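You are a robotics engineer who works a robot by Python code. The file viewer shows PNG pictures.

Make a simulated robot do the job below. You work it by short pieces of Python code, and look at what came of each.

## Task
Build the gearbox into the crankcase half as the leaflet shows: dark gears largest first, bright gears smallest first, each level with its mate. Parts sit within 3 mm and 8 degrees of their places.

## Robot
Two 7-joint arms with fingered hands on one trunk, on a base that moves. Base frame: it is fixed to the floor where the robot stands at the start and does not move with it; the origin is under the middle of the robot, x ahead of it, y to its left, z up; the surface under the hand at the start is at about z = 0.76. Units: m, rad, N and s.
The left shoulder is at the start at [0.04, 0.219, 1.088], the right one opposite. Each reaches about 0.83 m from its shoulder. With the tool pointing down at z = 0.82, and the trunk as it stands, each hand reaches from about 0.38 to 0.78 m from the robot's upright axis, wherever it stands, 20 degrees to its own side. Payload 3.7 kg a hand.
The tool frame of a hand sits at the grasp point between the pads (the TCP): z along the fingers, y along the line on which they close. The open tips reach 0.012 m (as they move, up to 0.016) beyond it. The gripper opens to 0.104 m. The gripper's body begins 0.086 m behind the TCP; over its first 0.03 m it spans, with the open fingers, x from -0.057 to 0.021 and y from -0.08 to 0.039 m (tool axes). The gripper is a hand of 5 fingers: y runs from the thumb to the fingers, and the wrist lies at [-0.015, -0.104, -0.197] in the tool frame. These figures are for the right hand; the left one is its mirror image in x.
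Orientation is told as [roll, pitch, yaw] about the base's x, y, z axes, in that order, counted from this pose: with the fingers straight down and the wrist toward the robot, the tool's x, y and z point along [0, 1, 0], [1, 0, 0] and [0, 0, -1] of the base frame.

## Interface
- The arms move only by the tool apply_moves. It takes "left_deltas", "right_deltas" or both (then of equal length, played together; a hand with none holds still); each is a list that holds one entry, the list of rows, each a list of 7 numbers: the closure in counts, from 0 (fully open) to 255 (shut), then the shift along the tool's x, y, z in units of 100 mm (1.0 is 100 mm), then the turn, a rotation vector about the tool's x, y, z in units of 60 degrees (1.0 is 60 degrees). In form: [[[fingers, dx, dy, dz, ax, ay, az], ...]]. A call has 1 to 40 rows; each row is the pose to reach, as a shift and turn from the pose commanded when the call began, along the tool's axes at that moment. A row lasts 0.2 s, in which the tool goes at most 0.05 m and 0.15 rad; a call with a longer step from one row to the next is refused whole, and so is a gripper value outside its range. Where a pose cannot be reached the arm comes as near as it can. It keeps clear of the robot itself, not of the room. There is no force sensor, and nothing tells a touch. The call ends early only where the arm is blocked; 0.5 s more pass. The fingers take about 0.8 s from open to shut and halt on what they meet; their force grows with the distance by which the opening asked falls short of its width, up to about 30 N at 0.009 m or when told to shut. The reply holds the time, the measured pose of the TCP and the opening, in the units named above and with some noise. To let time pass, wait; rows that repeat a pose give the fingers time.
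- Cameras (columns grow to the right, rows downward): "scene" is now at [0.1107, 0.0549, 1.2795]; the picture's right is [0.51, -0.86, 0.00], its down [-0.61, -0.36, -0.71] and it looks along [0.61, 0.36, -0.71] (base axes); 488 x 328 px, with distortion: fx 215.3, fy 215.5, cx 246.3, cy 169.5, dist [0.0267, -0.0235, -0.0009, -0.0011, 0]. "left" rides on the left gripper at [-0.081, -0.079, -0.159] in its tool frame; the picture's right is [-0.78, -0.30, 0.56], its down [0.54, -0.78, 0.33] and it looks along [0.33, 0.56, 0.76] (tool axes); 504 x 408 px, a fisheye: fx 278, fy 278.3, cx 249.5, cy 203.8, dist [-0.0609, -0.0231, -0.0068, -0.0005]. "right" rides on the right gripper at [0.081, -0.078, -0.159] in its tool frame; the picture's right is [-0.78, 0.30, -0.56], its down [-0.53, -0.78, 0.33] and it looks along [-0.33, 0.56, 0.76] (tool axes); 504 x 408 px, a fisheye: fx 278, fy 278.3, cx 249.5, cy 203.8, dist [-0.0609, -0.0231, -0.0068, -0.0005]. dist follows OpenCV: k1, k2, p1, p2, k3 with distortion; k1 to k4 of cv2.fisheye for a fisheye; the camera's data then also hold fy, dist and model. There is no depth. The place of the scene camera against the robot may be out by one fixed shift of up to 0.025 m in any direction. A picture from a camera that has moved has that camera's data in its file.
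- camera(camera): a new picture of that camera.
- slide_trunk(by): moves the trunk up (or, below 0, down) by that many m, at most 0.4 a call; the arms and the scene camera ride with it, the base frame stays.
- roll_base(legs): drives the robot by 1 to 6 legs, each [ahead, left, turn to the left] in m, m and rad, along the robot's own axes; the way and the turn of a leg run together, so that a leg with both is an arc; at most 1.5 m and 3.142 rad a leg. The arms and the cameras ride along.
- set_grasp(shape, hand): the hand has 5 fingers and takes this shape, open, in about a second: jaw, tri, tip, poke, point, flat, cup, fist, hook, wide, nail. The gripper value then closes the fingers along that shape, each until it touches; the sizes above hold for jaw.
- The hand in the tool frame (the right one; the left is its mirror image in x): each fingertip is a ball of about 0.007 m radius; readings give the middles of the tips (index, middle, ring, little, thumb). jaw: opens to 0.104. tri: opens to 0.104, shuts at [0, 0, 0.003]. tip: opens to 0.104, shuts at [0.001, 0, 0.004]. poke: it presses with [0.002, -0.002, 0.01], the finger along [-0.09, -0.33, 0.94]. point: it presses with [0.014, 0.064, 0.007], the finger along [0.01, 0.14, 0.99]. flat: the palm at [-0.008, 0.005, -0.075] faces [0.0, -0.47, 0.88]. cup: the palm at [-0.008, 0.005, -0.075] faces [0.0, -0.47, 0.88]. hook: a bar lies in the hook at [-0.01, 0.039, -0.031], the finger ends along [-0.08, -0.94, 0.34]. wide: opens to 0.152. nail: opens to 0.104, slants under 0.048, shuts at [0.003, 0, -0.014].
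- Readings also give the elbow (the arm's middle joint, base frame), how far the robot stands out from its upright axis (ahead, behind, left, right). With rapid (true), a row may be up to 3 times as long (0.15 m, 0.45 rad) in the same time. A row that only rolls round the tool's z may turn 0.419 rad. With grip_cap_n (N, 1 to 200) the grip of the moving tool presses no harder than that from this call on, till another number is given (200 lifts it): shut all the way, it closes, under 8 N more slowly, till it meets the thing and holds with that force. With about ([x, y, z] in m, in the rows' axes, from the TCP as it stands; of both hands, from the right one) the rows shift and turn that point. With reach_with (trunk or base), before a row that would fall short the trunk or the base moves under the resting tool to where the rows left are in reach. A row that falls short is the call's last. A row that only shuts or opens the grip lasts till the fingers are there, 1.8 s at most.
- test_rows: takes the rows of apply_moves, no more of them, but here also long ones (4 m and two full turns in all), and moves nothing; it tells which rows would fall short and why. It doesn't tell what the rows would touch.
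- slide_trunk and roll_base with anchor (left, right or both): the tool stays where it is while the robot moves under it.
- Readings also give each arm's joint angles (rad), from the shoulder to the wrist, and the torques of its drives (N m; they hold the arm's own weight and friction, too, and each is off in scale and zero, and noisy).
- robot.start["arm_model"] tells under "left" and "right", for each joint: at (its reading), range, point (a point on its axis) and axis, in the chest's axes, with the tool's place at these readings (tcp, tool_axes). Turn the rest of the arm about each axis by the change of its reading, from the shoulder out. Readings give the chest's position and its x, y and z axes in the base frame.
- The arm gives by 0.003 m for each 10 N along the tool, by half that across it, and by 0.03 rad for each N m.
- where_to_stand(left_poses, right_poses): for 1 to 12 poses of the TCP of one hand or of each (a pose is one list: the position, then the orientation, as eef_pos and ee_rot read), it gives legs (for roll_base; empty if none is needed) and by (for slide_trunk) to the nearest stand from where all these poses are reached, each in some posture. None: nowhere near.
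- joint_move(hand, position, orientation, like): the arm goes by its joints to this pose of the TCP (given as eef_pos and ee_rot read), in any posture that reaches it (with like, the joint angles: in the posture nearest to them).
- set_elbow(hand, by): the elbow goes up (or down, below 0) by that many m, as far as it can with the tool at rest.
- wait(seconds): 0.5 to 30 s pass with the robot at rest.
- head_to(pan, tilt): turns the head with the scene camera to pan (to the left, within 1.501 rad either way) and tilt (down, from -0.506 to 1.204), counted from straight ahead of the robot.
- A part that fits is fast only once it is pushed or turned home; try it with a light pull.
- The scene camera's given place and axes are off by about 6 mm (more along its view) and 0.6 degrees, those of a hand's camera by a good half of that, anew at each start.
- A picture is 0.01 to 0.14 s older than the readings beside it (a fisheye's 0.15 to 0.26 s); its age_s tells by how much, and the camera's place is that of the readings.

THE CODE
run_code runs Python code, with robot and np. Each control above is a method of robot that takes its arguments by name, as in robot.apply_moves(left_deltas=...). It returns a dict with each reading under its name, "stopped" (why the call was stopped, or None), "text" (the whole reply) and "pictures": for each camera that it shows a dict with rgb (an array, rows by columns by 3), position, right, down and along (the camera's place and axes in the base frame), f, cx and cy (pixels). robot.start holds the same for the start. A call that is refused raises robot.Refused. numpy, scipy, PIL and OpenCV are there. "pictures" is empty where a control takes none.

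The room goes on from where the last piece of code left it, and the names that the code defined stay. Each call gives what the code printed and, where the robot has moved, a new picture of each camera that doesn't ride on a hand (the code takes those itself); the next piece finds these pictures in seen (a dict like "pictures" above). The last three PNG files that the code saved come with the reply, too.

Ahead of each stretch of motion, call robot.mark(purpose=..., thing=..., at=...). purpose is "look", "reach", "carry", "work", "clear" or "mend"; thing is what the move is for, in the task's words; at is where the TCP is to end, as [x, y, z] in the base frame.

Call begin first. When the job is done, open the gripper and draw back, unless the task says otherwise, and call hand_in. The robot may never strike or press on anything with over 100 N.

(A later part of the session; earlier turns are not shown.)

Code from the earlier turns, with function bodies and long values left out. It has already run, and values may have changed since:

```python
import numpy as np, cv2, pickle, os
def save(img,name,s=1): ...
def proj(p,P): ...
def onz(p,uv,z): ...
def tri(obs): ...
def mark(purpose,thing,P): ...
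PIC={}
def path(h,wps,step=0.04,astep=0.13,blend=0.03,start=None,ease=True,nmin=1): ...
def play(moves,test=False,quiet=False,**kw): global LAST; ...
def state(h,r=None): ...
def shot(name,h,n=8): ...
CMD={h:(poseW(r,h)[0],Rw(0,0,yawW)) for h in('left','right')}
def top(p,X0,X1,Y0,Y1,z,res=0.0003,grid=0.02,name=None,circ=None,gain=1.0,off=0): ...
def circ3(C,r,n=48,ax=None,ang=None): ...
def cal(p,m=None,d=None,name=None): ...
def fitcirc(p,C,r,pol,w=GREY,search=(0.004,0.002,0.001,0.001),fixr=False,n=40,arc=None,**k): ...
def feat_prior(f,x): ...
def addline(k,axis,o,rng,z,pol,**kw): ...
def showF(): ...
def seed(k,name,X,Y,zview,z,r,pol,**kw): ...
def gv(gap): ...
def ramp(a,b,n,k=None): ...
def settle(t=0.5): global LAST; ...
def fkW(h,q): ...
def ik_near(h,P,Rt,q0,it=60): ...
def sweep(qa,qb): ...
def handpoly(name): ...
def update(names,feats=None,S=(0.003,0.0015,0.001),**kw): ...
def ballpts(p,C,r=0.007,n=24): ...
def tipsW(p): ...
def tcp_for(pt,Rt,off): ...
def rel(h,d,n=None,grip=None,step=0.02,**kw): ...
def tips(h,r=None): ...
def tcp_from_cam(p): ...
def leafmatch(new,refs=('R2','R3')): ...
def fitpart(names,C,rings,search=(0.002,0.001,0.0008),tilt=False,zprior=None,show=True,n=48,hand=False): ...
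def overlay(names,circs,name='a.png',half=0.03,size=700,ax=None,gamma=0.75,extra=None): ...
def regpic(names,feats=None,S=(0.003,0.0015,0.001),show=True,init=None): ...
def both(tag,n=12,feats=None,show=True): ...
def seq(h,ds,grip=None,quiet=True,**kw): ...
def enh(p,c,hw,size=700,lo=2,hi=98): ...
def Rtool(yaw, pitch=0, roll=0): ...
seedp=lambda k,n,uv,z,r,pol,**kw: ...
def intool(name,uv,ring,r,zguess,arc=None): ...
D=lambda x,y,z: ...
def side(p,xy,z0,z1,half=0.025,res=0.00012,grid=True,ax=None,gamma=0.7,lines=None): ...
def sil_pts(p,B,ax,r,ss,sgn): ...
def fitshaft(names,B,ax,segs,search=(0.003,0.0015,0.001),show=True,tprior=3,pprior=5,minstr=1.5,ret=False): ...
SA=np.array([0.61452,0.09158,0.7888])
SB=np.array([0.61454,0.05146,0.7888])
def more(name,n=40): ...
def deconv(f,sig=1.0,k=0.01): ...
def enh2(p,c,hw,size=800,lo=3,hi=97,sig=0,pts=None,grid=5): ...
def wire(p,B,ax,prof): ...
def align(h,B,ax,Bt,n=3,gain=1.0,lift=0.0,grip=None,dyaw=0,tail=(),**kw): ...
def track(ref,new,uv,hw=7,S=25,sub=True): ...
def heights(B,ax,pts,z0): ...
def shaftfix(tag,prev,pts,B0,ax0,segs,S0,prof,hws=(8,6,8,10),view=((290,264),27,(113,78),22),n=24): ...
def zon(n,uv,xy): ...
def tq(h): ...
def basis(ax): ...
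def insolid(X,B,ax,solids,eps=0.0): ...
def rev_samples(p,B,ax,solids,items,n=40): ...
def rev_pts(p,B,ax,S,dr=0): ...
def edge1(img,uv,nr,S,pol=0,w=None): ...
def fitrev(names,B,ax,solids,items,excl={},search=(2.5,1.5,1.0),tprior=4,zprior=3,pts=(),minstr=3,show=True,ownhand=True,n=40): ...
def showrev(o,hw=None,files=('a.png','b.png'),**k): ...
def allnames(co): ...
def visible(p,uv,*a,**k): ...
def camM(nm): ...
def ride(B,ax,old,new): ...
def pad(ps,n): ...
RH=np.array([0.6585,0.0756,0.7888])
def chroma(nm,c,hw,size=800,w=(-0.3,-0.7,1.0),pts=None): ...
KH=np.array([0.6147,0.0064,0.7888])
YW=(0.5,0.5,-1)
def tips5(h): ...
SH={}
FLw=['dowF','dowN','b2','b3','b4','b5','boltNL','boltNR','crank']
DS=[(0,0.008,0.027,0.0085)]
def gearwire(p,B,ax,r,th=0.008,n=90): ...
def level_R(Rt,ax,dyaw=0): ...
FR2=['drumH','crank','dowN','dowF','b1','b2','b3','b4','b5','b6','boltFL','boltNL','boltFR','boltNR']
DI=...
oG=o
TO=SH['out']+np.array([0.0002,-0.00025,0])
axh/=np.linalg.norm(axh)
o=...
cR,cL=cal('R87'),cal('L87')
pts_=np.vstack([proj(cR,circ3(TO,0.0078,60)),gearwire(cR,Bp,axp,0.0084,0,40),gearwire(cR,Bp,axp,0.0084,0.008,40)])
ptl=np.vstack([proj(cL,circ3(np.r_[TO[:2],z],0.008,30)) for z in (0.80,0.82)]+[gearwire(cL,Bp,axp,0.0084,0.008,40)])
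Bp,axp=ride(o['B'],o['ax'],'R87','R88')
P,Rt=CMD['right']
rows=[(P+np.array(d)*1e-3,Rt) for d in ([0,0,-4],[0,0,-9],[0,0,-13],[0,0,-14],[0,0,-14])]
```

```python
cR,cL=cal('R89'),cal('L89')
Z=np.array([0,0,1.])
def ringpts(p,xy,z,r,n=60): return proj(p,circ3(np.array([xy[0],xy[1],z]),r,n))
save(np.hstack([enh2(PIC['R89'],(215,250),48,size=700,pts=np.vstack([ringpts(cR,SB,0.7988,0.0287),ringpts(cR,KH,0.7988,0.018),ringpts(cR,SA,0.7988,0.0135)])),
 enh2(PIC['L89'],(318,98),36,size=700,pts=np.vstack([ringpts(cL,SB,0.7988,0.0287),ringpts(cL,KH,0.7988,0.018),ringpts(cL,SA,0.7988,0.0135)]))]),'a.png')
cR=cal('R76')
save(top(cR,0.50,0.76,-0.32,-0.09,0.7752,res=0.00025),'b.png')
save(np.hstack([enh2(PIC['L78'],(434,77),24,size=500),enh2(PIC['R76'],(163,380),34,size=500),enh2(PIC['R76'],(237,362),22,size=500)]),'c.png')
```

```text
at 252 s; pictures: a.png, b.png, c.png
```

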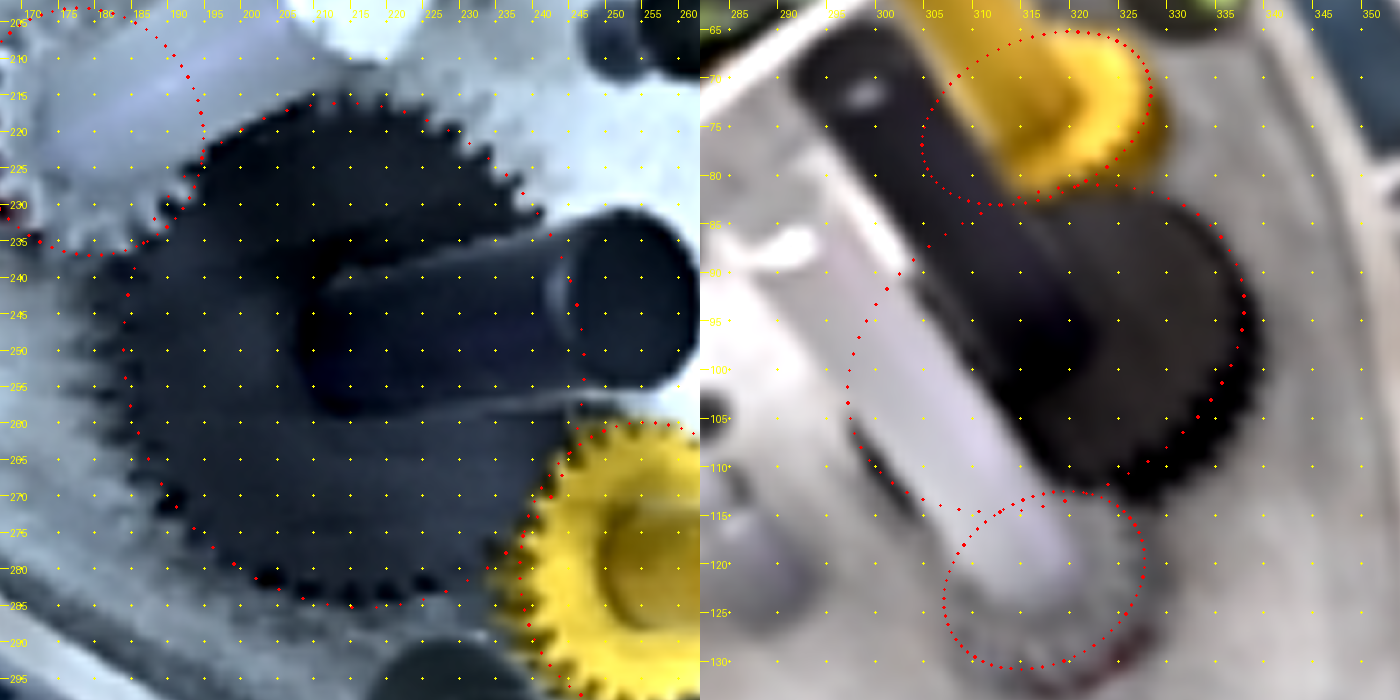

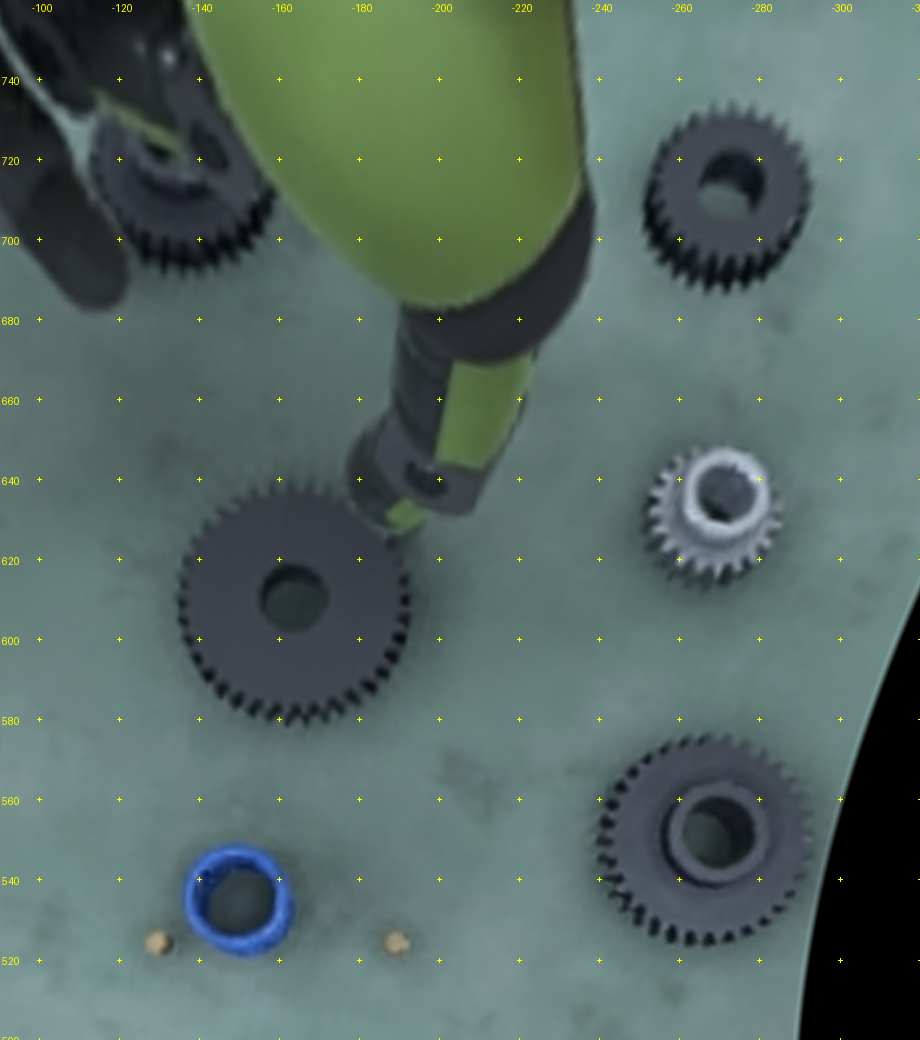

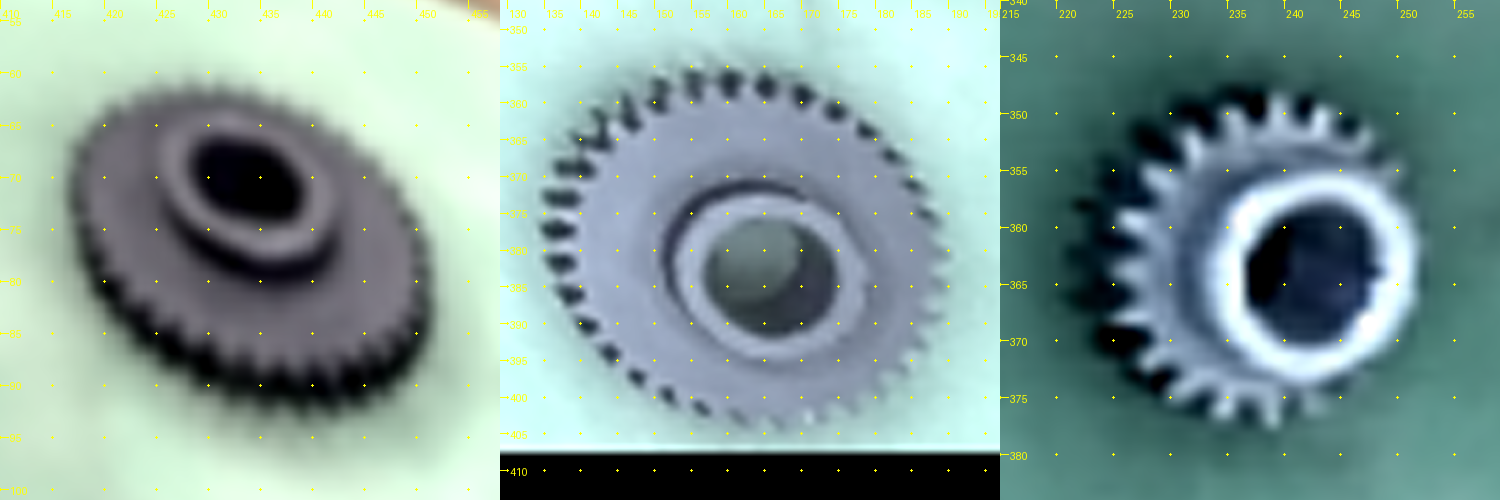

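```python
T_,res=tri([(cal('L78'),(433.7,70.2)),(cal('R76'),(165.8,383.6))]); print('D2 hub top',np.round(T_,4),res); D2=T_
for zt in (D2[2],):
    f_=fitcirc(cal('R76'),D2,0.0085,1,search=(0.002,0.001,0.001),hand=False); print(np.round(f_['C'],4),f_['r'])
    f_=fitcirc(cal('R76'),D2,0.012,-1,search=(0.001,0.001,0.001),hand=False); print(np.round(f_['C'],4),f_['r'],f_['n'])
X=onz(cal('R76'),(242.5,364),D2[2]); print(X)
obs=[]
for nm in ('R76','L56','R69','L62'):
    f_=fitcirc(cal(nm),X,0.0067,1,search=(0.003,0.001,0.001),hand=False)
    if f_: print(nm,np.round(f_['C'],4),f_['r'],f_['n']); obs.append((cal(nm),proj(cal(nm),f_['C'])[0]))
B2,res=tri(obs); print(np.round(B2,4),res)
f_=fitcirc(cal('R76'),B2,0.010,-1,search=(0.001,0.001,0.001),hand=False); print(np.round(f_['C'],4),f_['r'],f_['n'])
print(tips5('right'))
```

```text
D2 hub top [ 0.5505 -0.267   0.782 ] [[0.0, 0.0], [0.1, -0.0]]
[ 0.5505 -0.2671  0.782 ] 0.008791050837245663
[ 0.5505 -0.2671  0.782 ] 0.012121099900336572 40
[ 0.63274436 -0.26861674  0.78200434]
R76 [ 0.6328 -0.2687  0.782 ] 0.007086885966978403 40
L56 [ 0.6326 -0.269   0.782 ] 0.005854317705636729 40
R69 [ 0.6327 -0.2686  0.782 ] 0.0072563398250203625 40
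L62 [ 0.6328 -0.2688  0.782 ] 0.006023362976324867 40
[ 0.6327 -0.2687  0.7821] [[-0.0, -0.0], [-0.1, -0.0], [-0.1, 0.1], [0.1, -0.0]]
[ 0.6329 -0.2688  0.7821] 0.010456116276522761 40
[[ -1.1  38.9  -1.4]
 [-10.5  -3.1 -46.7]
 [-25.9  -7.7 -54.2]
 [-36.7  -8.2 -61.1]
 [ -0.6 -40.3  -2. ]]
at 252 s; pictures: scene
```

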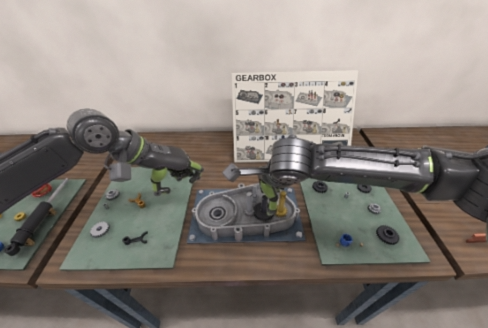

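```python
P,R0_=CMD['right']; RG=Rtool(33,2)
G=np.r_[B2[:2],0.778]-RG@np.array([0.002,-0.001,-0.012])*np.array([1,1,0])+np.array([0,0.0015,0])
mark('clear','largest dark gear',P+np.array([0,0,0.065]))
ps=path('right',[(np.array([P[0],P[1],0.905]),R0_),(np.array([0.622,-0.08,0.905]),Rtool(22,4)),(np.array([G[0],G[1]+0.01,0.83]),RG),(G,RG)],blend=0.02)
n=len(ps); print(np.round([p[0] for p in ps],3))
mark('reach','smallest bright gear',np.r_[G[:2],0.76])
play({'right':(ps,[gv(0.064)]*3+ramp(gv(0.064),gv(0.038),n-3,4))},quiet=True); settle(); state('right')
shot('R90','right',16)
p=cal('R90'); Pc,Rc=tcp_from_cam(p); print(np.round((CMD['right'][0]-Pc)*1e3,1))
f_=fitcirc(p,B2,0.0069,1,search=(0.004,0.002,0.001,0.001),hand=False); print(np.round(f_['C'],4),f_['r'],f_['n'],np.round((f_['C']-Pc)@Rc*1e3,1))
print(tips5('right'))
save(PIC['R90']['rgb'],'a.png',2); save(enh2(PIC['R90'],(245,250),50,pts=proj(p,circ3(f_['C'],f_['r'],40))),'b.png')
```

```text
[[ 0.615  0.049  0.856]
 [ 0.615  0.048  0.892]
 [ 0.616  0.026  0.905]
 [ 0.618 -0.01   0.905]
 [ 0.62  -0.046  0.905]
 [ 0.622 -0.081  0.903]
 [ 0.624 -0.115  0.89 ]
 [ 0.627 -0.148  0.876]
 [ 0.629 -0.181  0.862]
 [ 0.631 -0.214  0.849]
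 [ 0.633 -0.247  0.834]
 [ 0.634 -0.263  0.806]
 [ 0.634 -0.267  0.787]
 [ 0.634 -0.269  0.778]]
right t 256.8 P [ 0.6345 -0.2702  0.7762] rpy [-0.2  2.3 32.8] err mm [ 0.2 -1.7 -1.8] deg [-0.3   0.15 -0.15] gap 0.0385 q [1.21, 1.208, -1.484, 1.606, 1.576, -0.73, -0.25]
[-1.1  1.3  0.6]
[ 0.6336 -0.2677  0.7821] 0.006914675016156389 36 [ 2.7 -0.4 -4.7]
[[  0.6  26.  -13.9]
 [-10.3  -3.7 -46.9]
 [-25.5  -7.5 -54.8]
 [-36.8  -8.8 -61.7]
 [  0.3 -27.1 -16.1]]
at 257 s; pictures: scene, a.png, b.png
```

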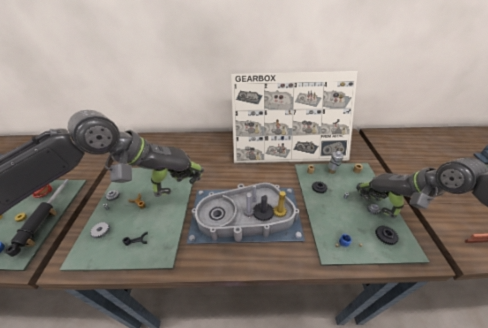

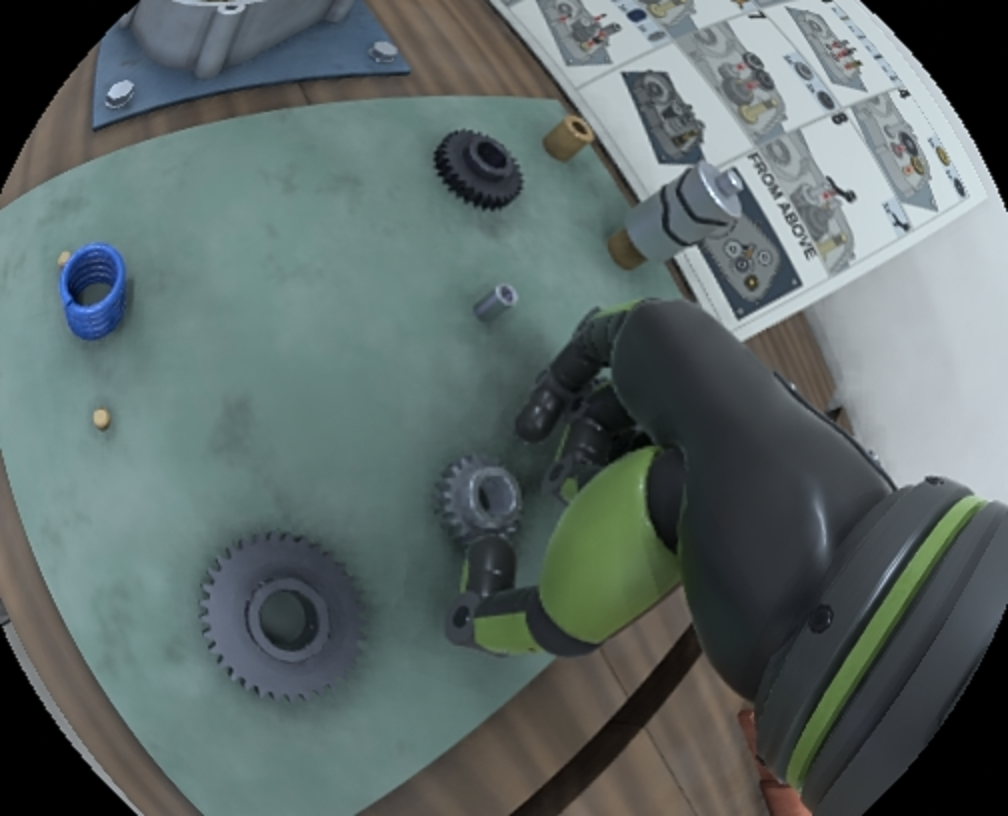

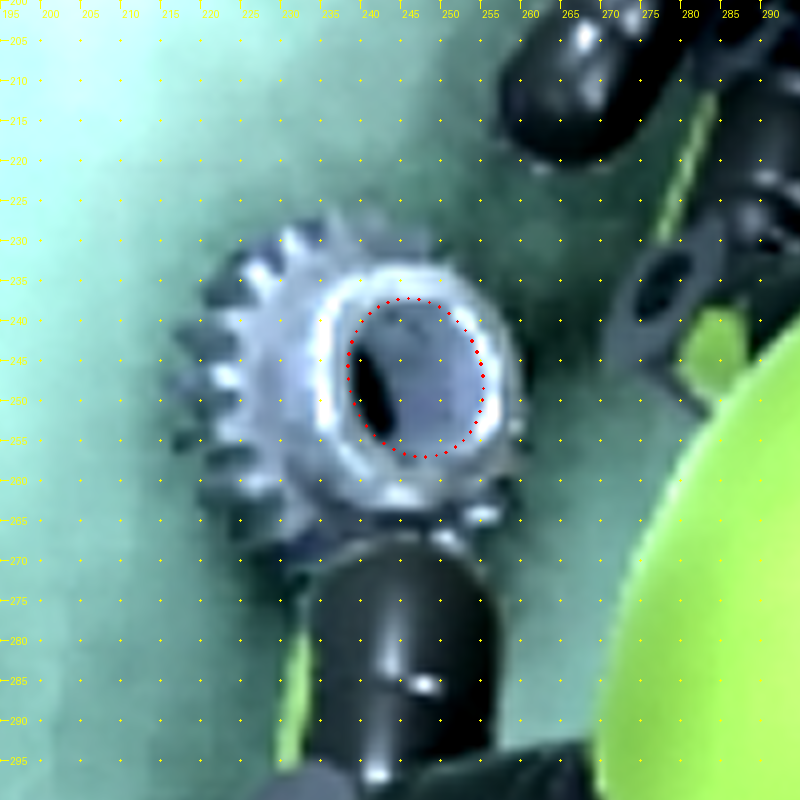

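```python
def pinch(h,C,Pc,Rc,tloc,gap,cap=5,lift=(6,14,22),extra=0.0):
    P,Rt=CMD[h]; Gf=C-Rc@(np.array(tloc)*1e-3)+(P-Pc); Gf[2]-=extra
    assert np.linalg.norm(Gf[:2]-P[:2])<0.008, Gf
    dz=P[2]-Gf[2]; ds=[d for d in (0.016,0.007) if d<dz-0.003]+[0.002,0,0]
    rows=[(Gf+np.array([0,0,d]),Rt) for d in ds]
    play({h:(rows,[gv(gap)]*(len(rows)-1)+[255])},quiet=True,grip_cap_n=cap); state(h); print(tq(h))
    return Gf
pinch('right',f_['C'],Pc,Rc,(1.5,-0.6,-22.0),0.038)
mark('carry','smallest bright gear',(SA[0],SA[1],0.84))
seq('right',[[0,0,6],[0,0,14],[0,0,22]])
shot('R91','right',16); print(tips5('right'))
p=cal('R91'); Pc,Rc=tcp_from_cam(p)
B2S=[(0,0.008,0.0145,0.0069),(0.008,0.015,0.0103,0.0069)]
B2I=[('c',0.015,0.0069,dict(inner=1)),('c',0,0.0069,dict(inner=1)),('c',0.015,0.0103,dict(inner=1))]
o=fitrev(['R91'],Pc+Rc@np.array([0.0015,-0.0006,-0.007]),[0,0,1],B2S,B2I,search=(3,2,1),tprior=6,zprior=0.7)
print(np.round((o['B']-Pc)@Rc*1e3,1)); showrev(o,hw=35,files=('a.png',))
```

```text
right t 258.7 P [ 0.6337 -0.2697  0.7614] rpy [-0.2  2.1 32.8] err mm [ 0.6 -1.8  0.7] deg [-0.21  0.01 -0.21] gap 0.025 q [1.176, 1.197, -1.489, 1.588, 1.573, -0.691, -0.264]
{'right_joint torques': [10.4, 4.8, 5.6, 0.9, -0.0, 0.2, -0.1]}
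right t 260.2 P [ 0.6319 -0.2693  0.7838] rpy [-0.2  2.3 32.8] err mm [-1.3 -1.5  1.1] deg [-0.3   0.15 -0.15] gap 0.0234 q [1.21, 1.218, -1.468, 1.623, 1.569, -0.747, -0.241]
[[  2.2  17.7 -13.9]
 [-10.1  -3.3 -57.2]
 [-26.1  -6.4 -64.1]
 [-37.8  -6.3 -69.1]
 [  1.5 -20.9 -14.6]]
B [ 0.63169 -0.26695  0.79004] tilt deg [ 2.13 -0.87] sd mm [0.55 0.27 0.68] [0.81 0.9 ] {'R91': (40, 69)} dr [0.1, -0.2, 0.2]
[ 3.3 -0.8 -7.2]
at 260 s; pictures: scene, a.png
```

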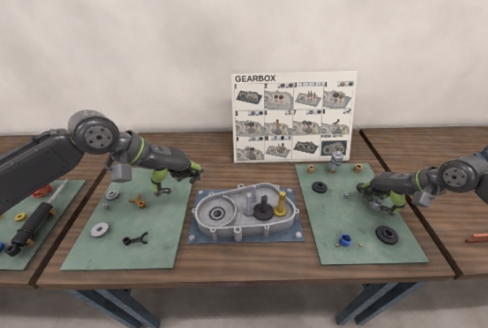

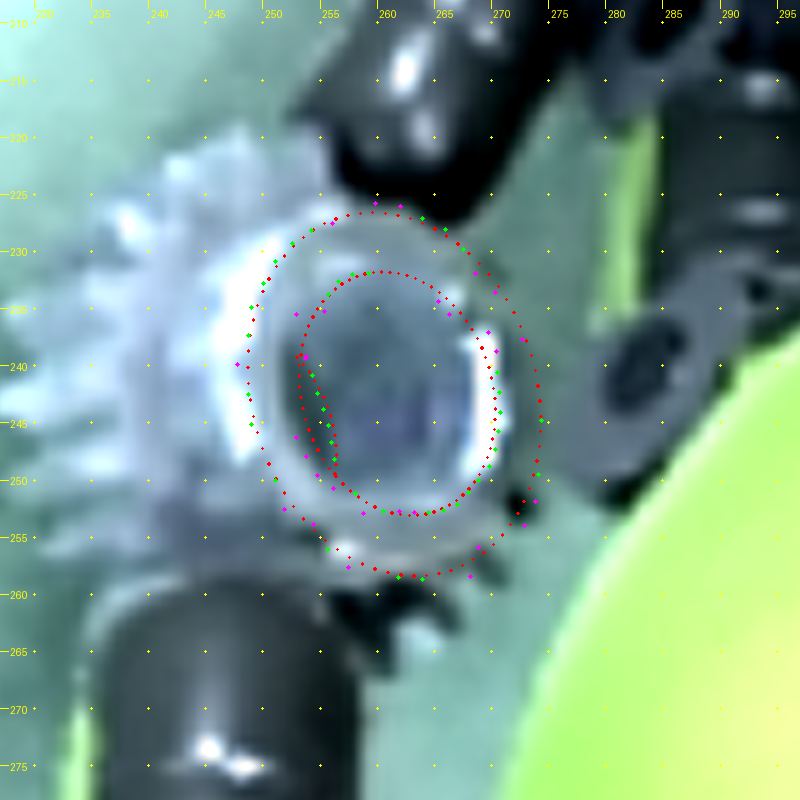

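```python
def shafttop(names,k,**kw):
    xy,zt,r_,w,pol={'kick':(KH,0.8714,0.0075,YW,-1),'out':(SB,0.8547,0.008,None,0),'in':(SA,0.8692,0.0065,None,0),'rod':(RH,0.8511,0.0045,None,0)}[k]
    L_=zt-0.7888
    it=[('l',kw.pop('s0',0.04),L_-0.002,r_,dict(w=w,pol=pol)),('c',L_,r_-0.0002,dict(w=w,pol=pol))]
    o_=fitrev(names,np.r_[xy[:2],0.7888],[0,0,1],[(0,L_,r_,0)],it,search=(2,1,1),tprior=1,zprior=0.3,**kw)
    T_=o_['B']+o_['ax']*L_; print(k,np.round(T_,4),np.round((T_[:2]-xy[:2])*1e3,2)); return T_,o_
TI,o_=shafttop(['L89','R89'],'in')
oG=o; bt=(o['B']-Pc)@Rc; P,Rt=CMD['right']
H=TI+np.array([0,0,0.007])-Rt@bt+np.array([0.0005,0.001,0])
ps=path('right',[(P+np.array([0,0.01,0.06]),Rt),(np.array([0.622,-0.10,0.895]),Rt),(np.array([H[0],H[1],0.895]),Rt),(H,Rt)],blend=0.018,step=0.035)
print(np.round([p[0] for p in ps],3))
play({'right':(ps,None)},quiet=True); settle(); state('right')
shot('L92','left',30); shot('R92','right',30)
regpic(['L92'],feats=FLw,show=False); regpic(['R92'],feats=FR2)
save(PIC['R92']['rgb'],'c.png',2)
save(enh2(PIC['R92'],(245,245),40),'a.png'); save(enh2(PIC['L92'],(285,75),32),'b.png')
```

```text
B [0.61374 0.09187 0.78864] tilt deg [ 0.92 -0.09] sd mm [0.47 0.29 0.22] [0.42 0.26] {'L89': (56, 60), 'R89': (49, 61)} dr [0.2, -0.2, 0.4, -0.4]
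in [0.615  0.0917 0.869 ] [0.51 0.17]
[[ 0.633 -0.265  0.799]
 [ 0.633 -0.259  0.832]
 [ 0.632 -0.236  0.85 ]
 [ 0.629 -0.205  0.86 ]
 [ 0.627 -0.173  0.871]
 [ 0.625 -0.141  0.881]
 [ 0.623 -0.109  0.892]
 [ 0.621 -0.077  0.895]
 [ 0.621 -0.043  0.895]
 [ 0.62  -0.01   0.895]
 [ 0.619  0.024  0.895]
 [ 0.619  0.057  0.895]
 [ 0.618  0.086  0.89 ]
 [ 0.618  0.09   0.877]
 [ 0.618  0.09   0.869]]
right t 264.7 P [0.6209 0.0912 0.8689] rpy [-0.2  2.4 32.8] err mm [3.1 0.9 0.1] deg [-0.37  0.25 -0.15] gap 0.0232 q [1.471, 0.445, -1.518, 1.812, 1.035, -1.183, 0.864]
R92 [ 0.04  0.17 -0.07] [ 0.03 -0.01 -0.08] {'crank': 18.6, 'dowN': 28.6, 'b1': 7.8, 'b2': 8.2, 'b3': 34.3, 'b4': 8.3, 'b5': 6.0, 'boltFL': 0.7, 'boltNL': 3.7, 'boltNR': 0.9}
at 265 s; pictures: scene, c.png, a.png, b.png
```

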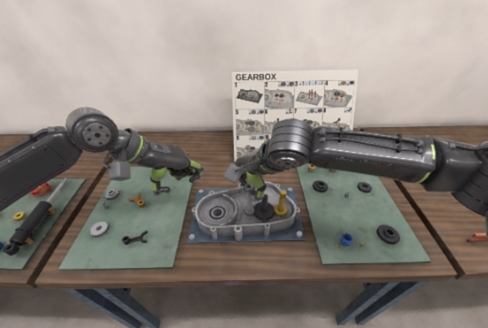

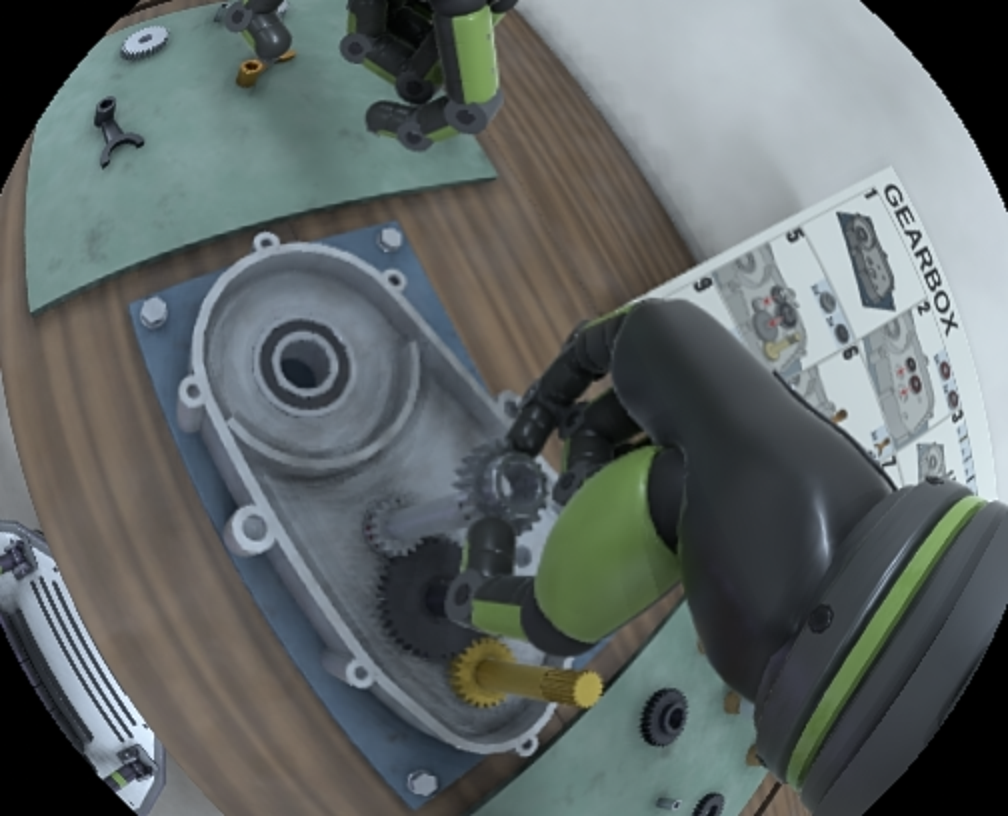

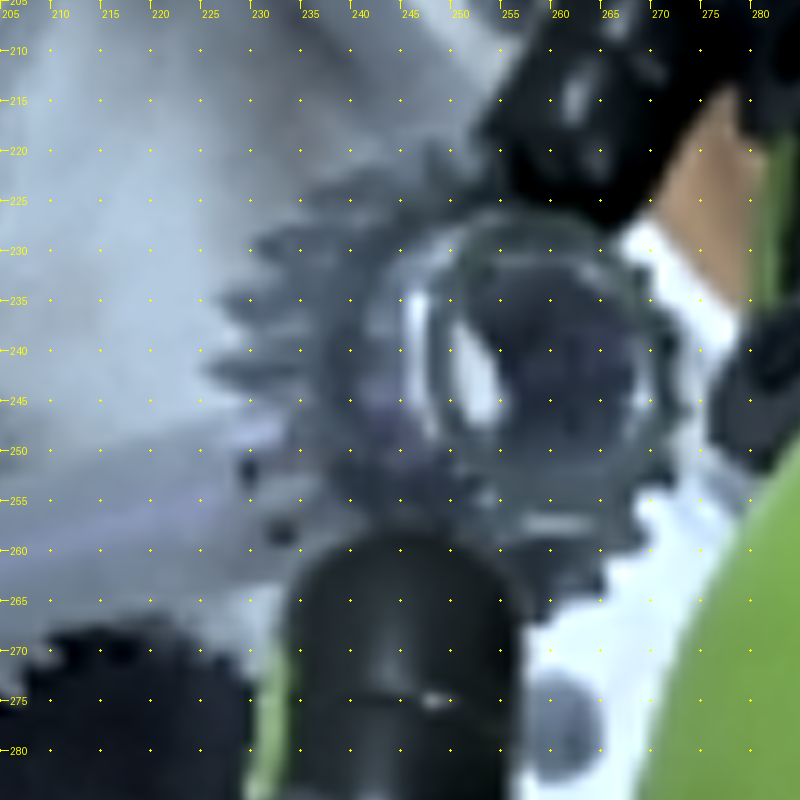

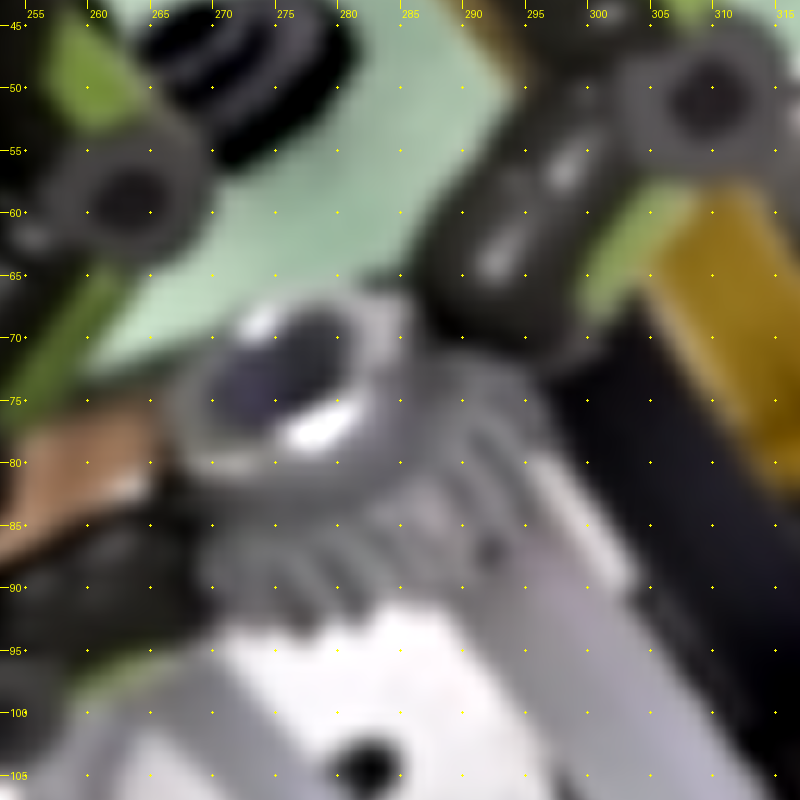

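```python
cR,cL=cal('R92'),cal('L92')
T_,res=tri([(cR,(260,241.8)),(cL,(275.3,72.8))]); print(np.round(T_,4),res)
B2I=[('c',0.015,0.0068,dict(inner=1,pol=1)),('c',0,0.0068,dict(inner=1,pol=-1,pics='R')),('c',0.015,0.0103,dict())]
o=fitrev(['L92','R92'],T_-Z*0.015,[0,0,1],B2S,B2I,search=(1.5,1,1),tprior=3,zprior=1,excl={'R':[(249,235,252,252)],'L':[(275,74,283,80)]})
print(np.round((o['B']-TI)*1e3,2))
def gearall(p,B,ax,rt,rh,rb,H_=0.015):
    L=[gearwire(p,B,ax,rt,0),gearwire(p,B,ax,rt,0.008),gearwire(p,B,ax,rb,H_,40)]
    if rh: L+=[gearwire(p,B,ax,rh,H_,50)]
    return np.vstack(L)
save(enh2(PIC['R92'],(250,243),30,pts=gearall(cR,o['B'],o['ax'],0.0162,0.0103,0.0068)),'a.png')
save(enh2(PIC['L92'],(282,80),24,pts=np.vstack([gearall(cL,o['B'],o['ax'],0.0162,0.0103,0.0068),proj(cL,circ3(TI,0.0065,30))])),'b.png')
p=cal('R90'); o0=f_['C']; save(enh2(PIC['R90'],(240,247),30,pts=gearall(p,np.array([0.6336,-0.2677,0.7671]),Z,0.0162,0.0103,0.0068)),'c.png')
```

```text
[0.6197 0.0926 0.8898] [[-0.2, 0.1], [-0.1, -0.0]]
B [0.61996 0.0931  0.87469] tilt deg [-1.34 -1.52] sd mm [0.23 0.19 0.2 ] [0.8  0.81] {'L92': (33, 51), 'R92': (39, 51)} dr [-0.2, 0.0, -0.0, -0.1, -0.1, 0.5]
[4.94 1.36 5.66]
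at 265 s; pictures: a.png, b.png, c.png
```

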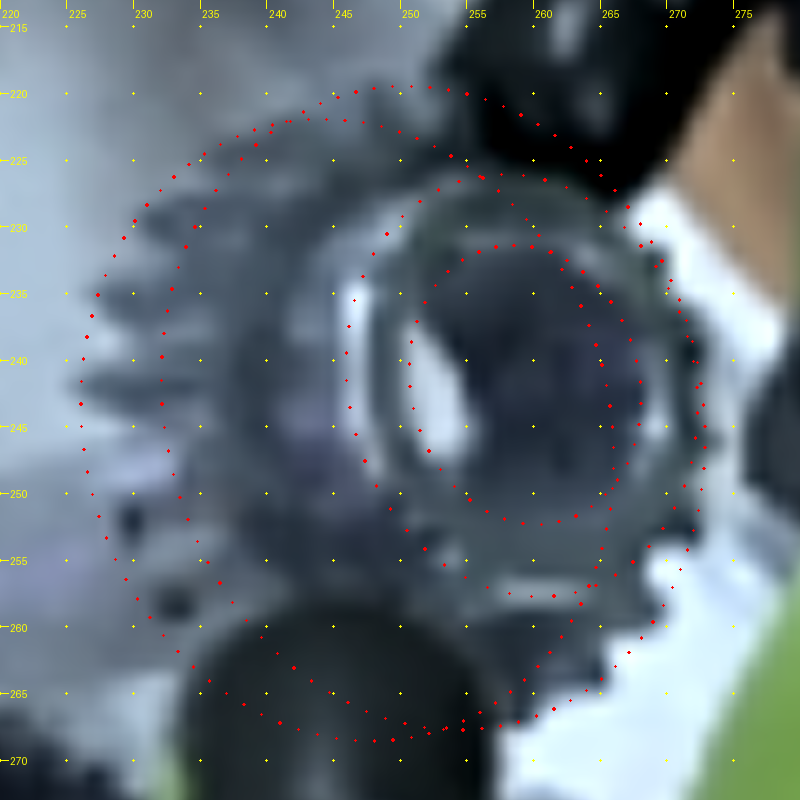

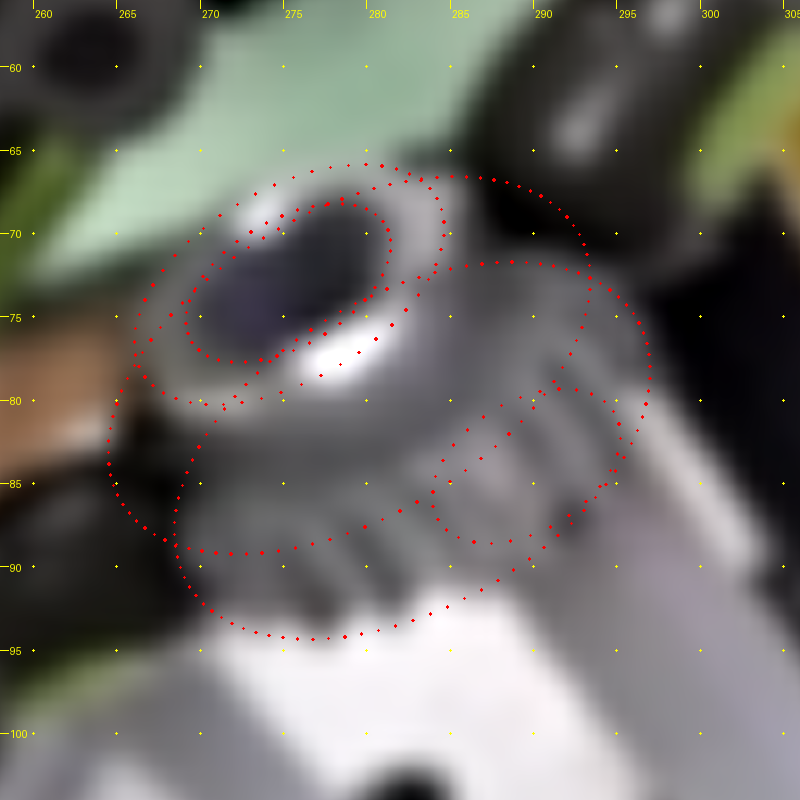

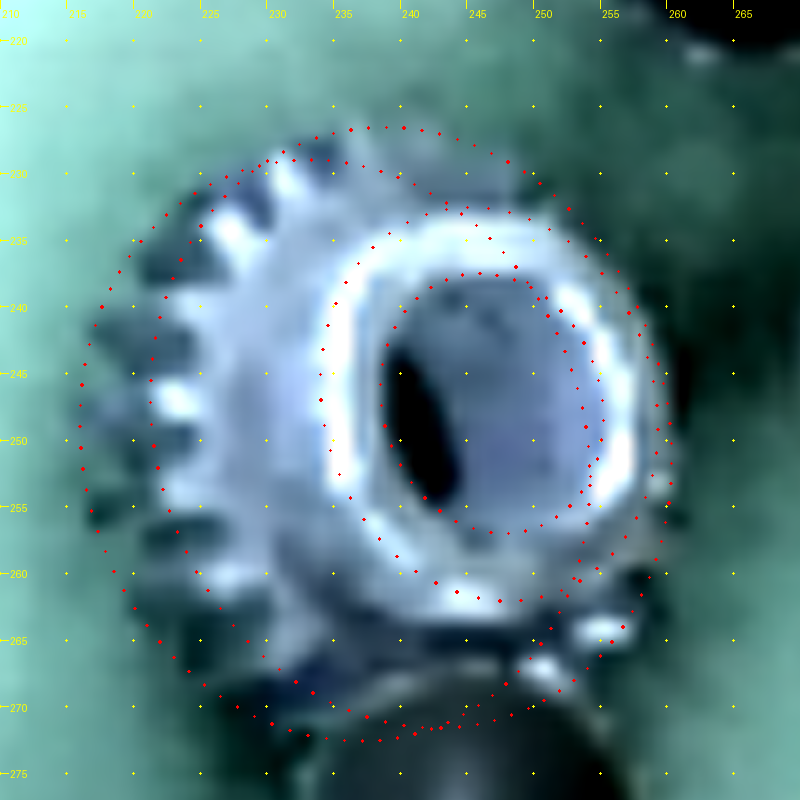

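```python
def part_ax(ax,f):
    a=np.array([f*ax[0],f*ax[1],1.]); return a/np.linalg.norm(a)
oG=o
align('right',o['B'],part_ax(o['ax'],0.6),TI+np.array([0,0,0.0028]),n=3)
shot('L93','left',30); shot('R93','right',30)
regpic(['L93'],feats=FLw,show=False); regpic(['R93'],feats=FR2,show=False)
Bp,axp=ride(oG['B'],oG['ax'],'R92','R93'); print(np.round((Bp-TI)*1e3,2),np.round(np.degrees(axp[:2]),2))
o=fitrev(['L93','R93'],Bp,axp,B2S,B2I,search=(1.2,1,1),tprior=1,zprior=0.7,excl={'R':[(249,235,252,252)]})
print(np.round((o['B']-TI)*1e3,2))
cR,cL=cal('R93'),cal('L93')
sh=lambda p,k,T,r,zs: np.vstack([proj(p,circ3(np.r_[T[:2],z],r,30)) for z in zs])
save(enh2(PIC['R93'],(240,247),40,pts=np.vstack([gearall(cR,o['B'],o['ax'],0.0162,0.0103,0.0068),sh(cR,'in',TI,0.0065,(0.84,0.82))])),'a.png')
save(enh2(PIC['L93'],(290,86),28,pts=np.vstack([gearall(cL,o['B'],o['ax'],0.0162,0.0103,0.0068),sh(cL,'in',TI,0.0065,(0.85,0.835))])),'b.png')
```

```text
right t 266.2 P [0.613  0.0888 0.8654] rpy [-0.2  3.2 32.8] err mm [ 0.2 -0.1 -0.7] deg [ 0.1   0.04 -0.15] gap 0.0232 q [1.468, 0.45, -1.522, 1.833, 1.035, -1.197, 0.874]
[-1.99 -0.66  1.94] [-0.8  -0.98]
B [0.61325 0.09111 0.87081] tilt deg [-0.64 -1.07] sd mm [0.23 0.17 0.17] [0.71 0.68] {'L93': (34, 53), 'R93': (31, 49)} dr [0.1, -0.0, 0.3, -0.1, 0.0, 0.4]
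[-1.78 -0.63  1.78]
at 266 s; pictures: scene, a.png, b.png
```

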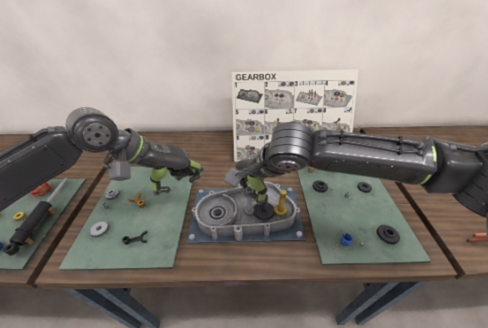

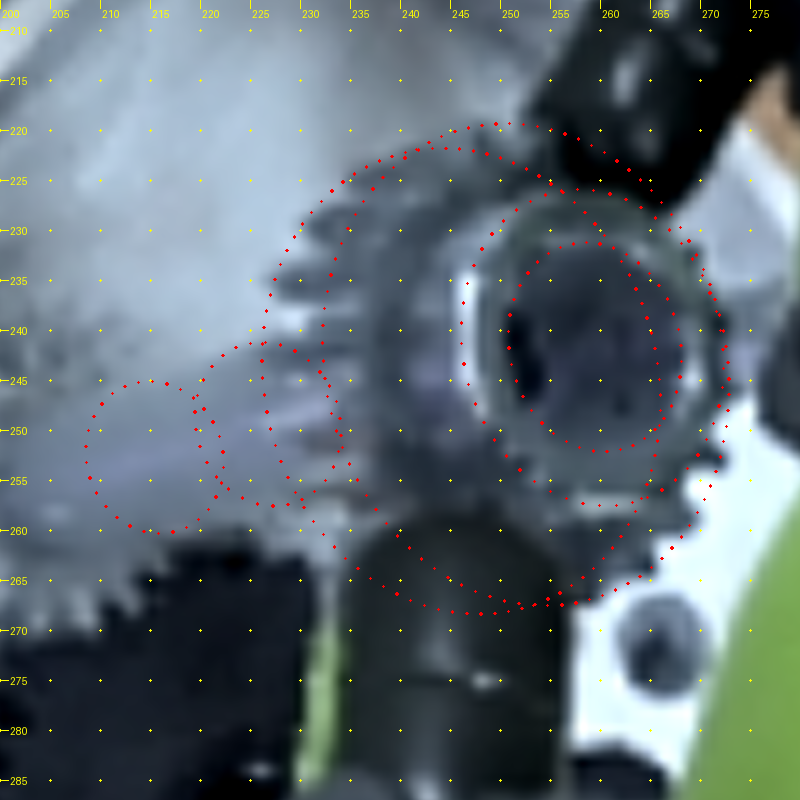

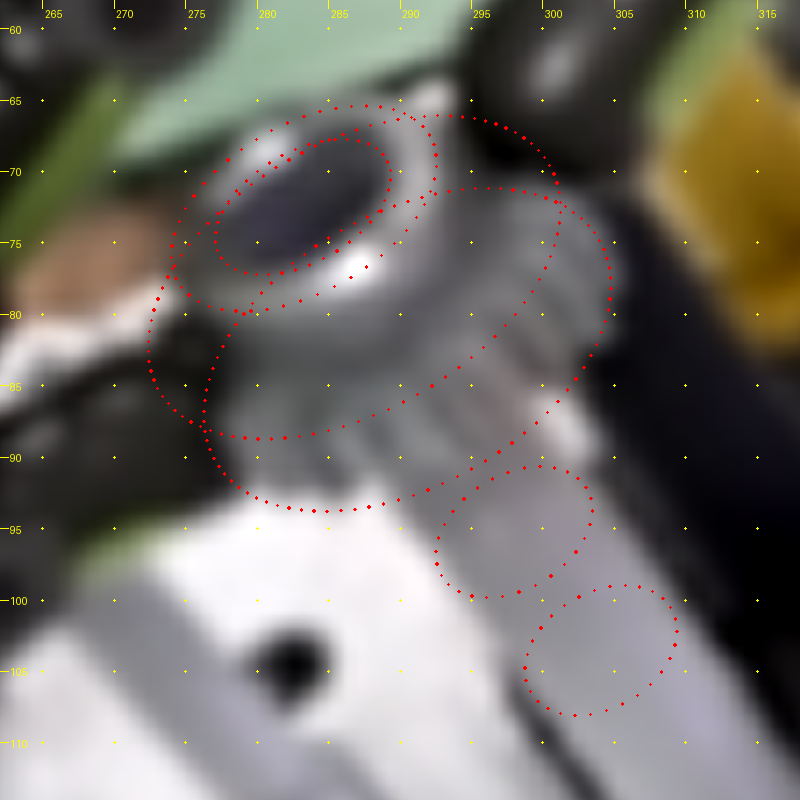

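```python
seq('right',[[1.8,0.6,-0.3]])
shot('L94','left',20); shot('R94','right',20)
regpic(['L94'],feats=FLw,show=False); regpic(['R94'],feats=FR2,show=False)
Bp,axp=ride(o['B'],o['ax'],'R93','R94'); print(np.round((Bp-TI)*1e3,2),np.round(np.degrees(axp[:2]),2))
o=fitrev(['L94','R94'],Bp,axp,B2S,B2I,search=(1.2,1,1),tprior=1,zprior=0.7,excl={'R':[(249,235,252,252)]})
print(np.round((o['B']-TI)*1e3,2))
d=(Bp+o['B'])/2-TI
if np.hypot(*d[:2])<0.0009:
    c_=-d[:2]*1e3*0.7
    print(tq('right')); seq('right',[[c_[0],c_[1],-1.5],[c_[0],c_[1],-3.5],[c_[0],c_[1],-6]]); print(tq('right'))
    shot('L95','left',20); shot('R95','right',20)
    regpic(['L95'],feats=FLw,show=False); regpic(['R95'],feats=FR2,show=False)
    Bp,axp=ride(o['B'],o['ax'],'R94','R95'); print(np.round((Bp-TI)*1e3,2))
    print(track('R94','R95',(260,242),hw=13,S=5))
    save(np.hstack([enh2(PIC['R95'],(250,243),32,size=700),enh2(PIC['L95'],(290,84),28,size=700)]),'a.png')
```

```text
right t 267.2 P [0.6155 0.0885 0.8649] rpy [-0.2  3.2 32.8] err mm [ 0.9 -0.9 -0.9] deg [ 0.1   0.04 -0.15] gap 0.0232 q [1.466, 0.449, -1.522, 1.824, 1.033, -1.194, 0.869]
[ 0.21 -0.93  0.59] [-0.64 -1.11]
B [0.61545 0.09068 0.86955] tilt deg [ 0.01 -0.79] sd mm [0.19 0.15 0.16] [0.63 0.59] {'L94': (38, 47), 'R94': (45, 54)} dr [0.5, -0.0, 0.2, -0.3, -0.0, 0.2]
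[ 0.42 -1.06  0.52]
at 267 s; pictures: scene
```

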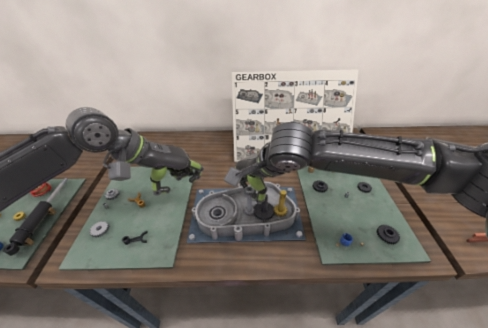

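```python
print(tq('right')); seq('right',[[-0.1,1.0,0],[-0.1,1.0,-1.5],[-0.1,1.0,-3.5],[-0.1,1.0,-5.5]]); print(tq('right'))
shot('L95','left',20); shot('R95','right',20)
regpic(['L95'],feats=FLw,show=False); regpic(['R95'],feats=FR2,show=False)
Bp,axp=ride(o['B'],o['ax'],'R94','R95'); print(np.round((Bp-TI)*1e3,2))
print(track('R94','R95',(260,242),hw=13,S=5))
save(np.hstack([enh2(PIC['R95'],(250,243),32,size=700),enh2(PIC['L95'],(290,84),28,size=700)]),'a.png')
```

```text
{'right_joint torques': [16.3, -0.3, 7.4, 0.8, -0.5, 0.5, -0.0]}
right t 268.9 P [0.6138 0.0891 0.8598] rpy [-0.2  3.2 32.8] err mm [-0.7 -1.4 -0.5] deg [ 0.1   0.04 -0.15] gap 0.0225 q [1.456, 0.447, -1.527, 1.827, 1.019, -1.19, 0.878]
{'right_joint torques': [15.7, 0.6, 7.2, 0.9, -0.5, 0.4, -0.1]}
[-1.73  0.69 -4.15]
(array([260.16641647, 242.25194076]), 0.82)
at 269 s; pictures: scene, a.png
```

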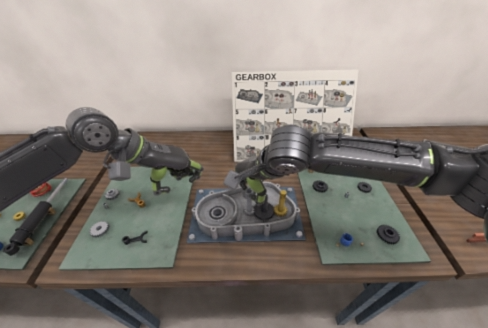

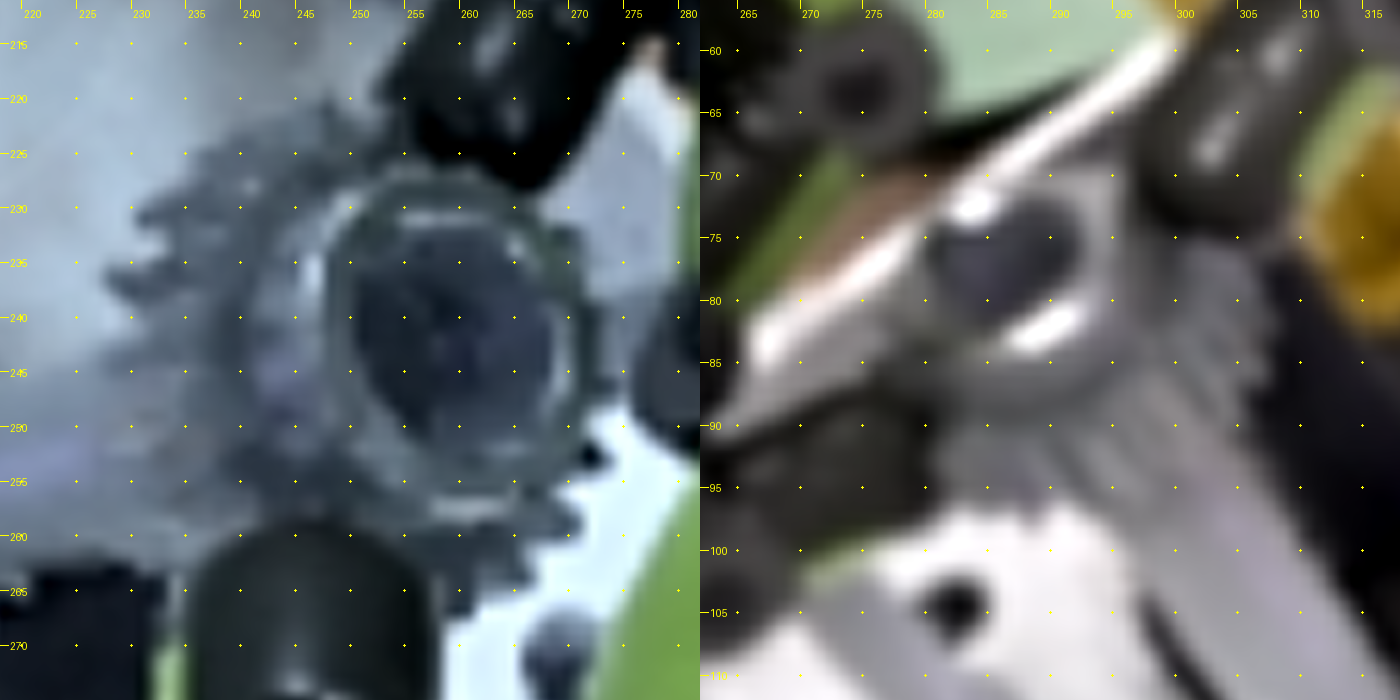

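```python
P,Rt=CMD['right']
rows=[(P+np.array(d)*1e-3,Rt) for d in ([0.9,-0.5,-4],[1.0,-0.6,-10],[1.0,-0.6,-16],[1.0,-0.6,-19],[1.0,-0.6,-19])]
play({'right':(rows,[255]*4+[gv(0.040)])},quiet=True); settle(); state('right')
shot('L96','left',16); shot('R96','right',16)
regpic(['L96'],feats=FLw,show=False); regpic(['R96'],feats=FR2,show=False)
cR,cL=cal('R96'),cal('L96')
Bx=np.r_[SA[:2],0.7988]
save(np.hstack([enh2(PIC['R96'],(228,250),45,size=700,pts=gearall(cR,Bx,Z,0.0162,0.0103,0.0068)),enh2(PIC['L96'],(305,105),36,size=700,pts=gearall(cL,Bx,Z,0.0162,0.0103,0.0068))]),'a.png')
```

```text
right t 271.5 P [0.6133 0.0898 0.8397] rpy [-0.2  3.2 32.8] err mm [-2.2 -0.  -1.6] deg [ 0.1   0.04 -0.15] gap 0.0411 q [1.422, 0.443, -1.56, 1.812, 0.974, -1.15, 0.887]
at 271 s; pictures: scene, a.png
```

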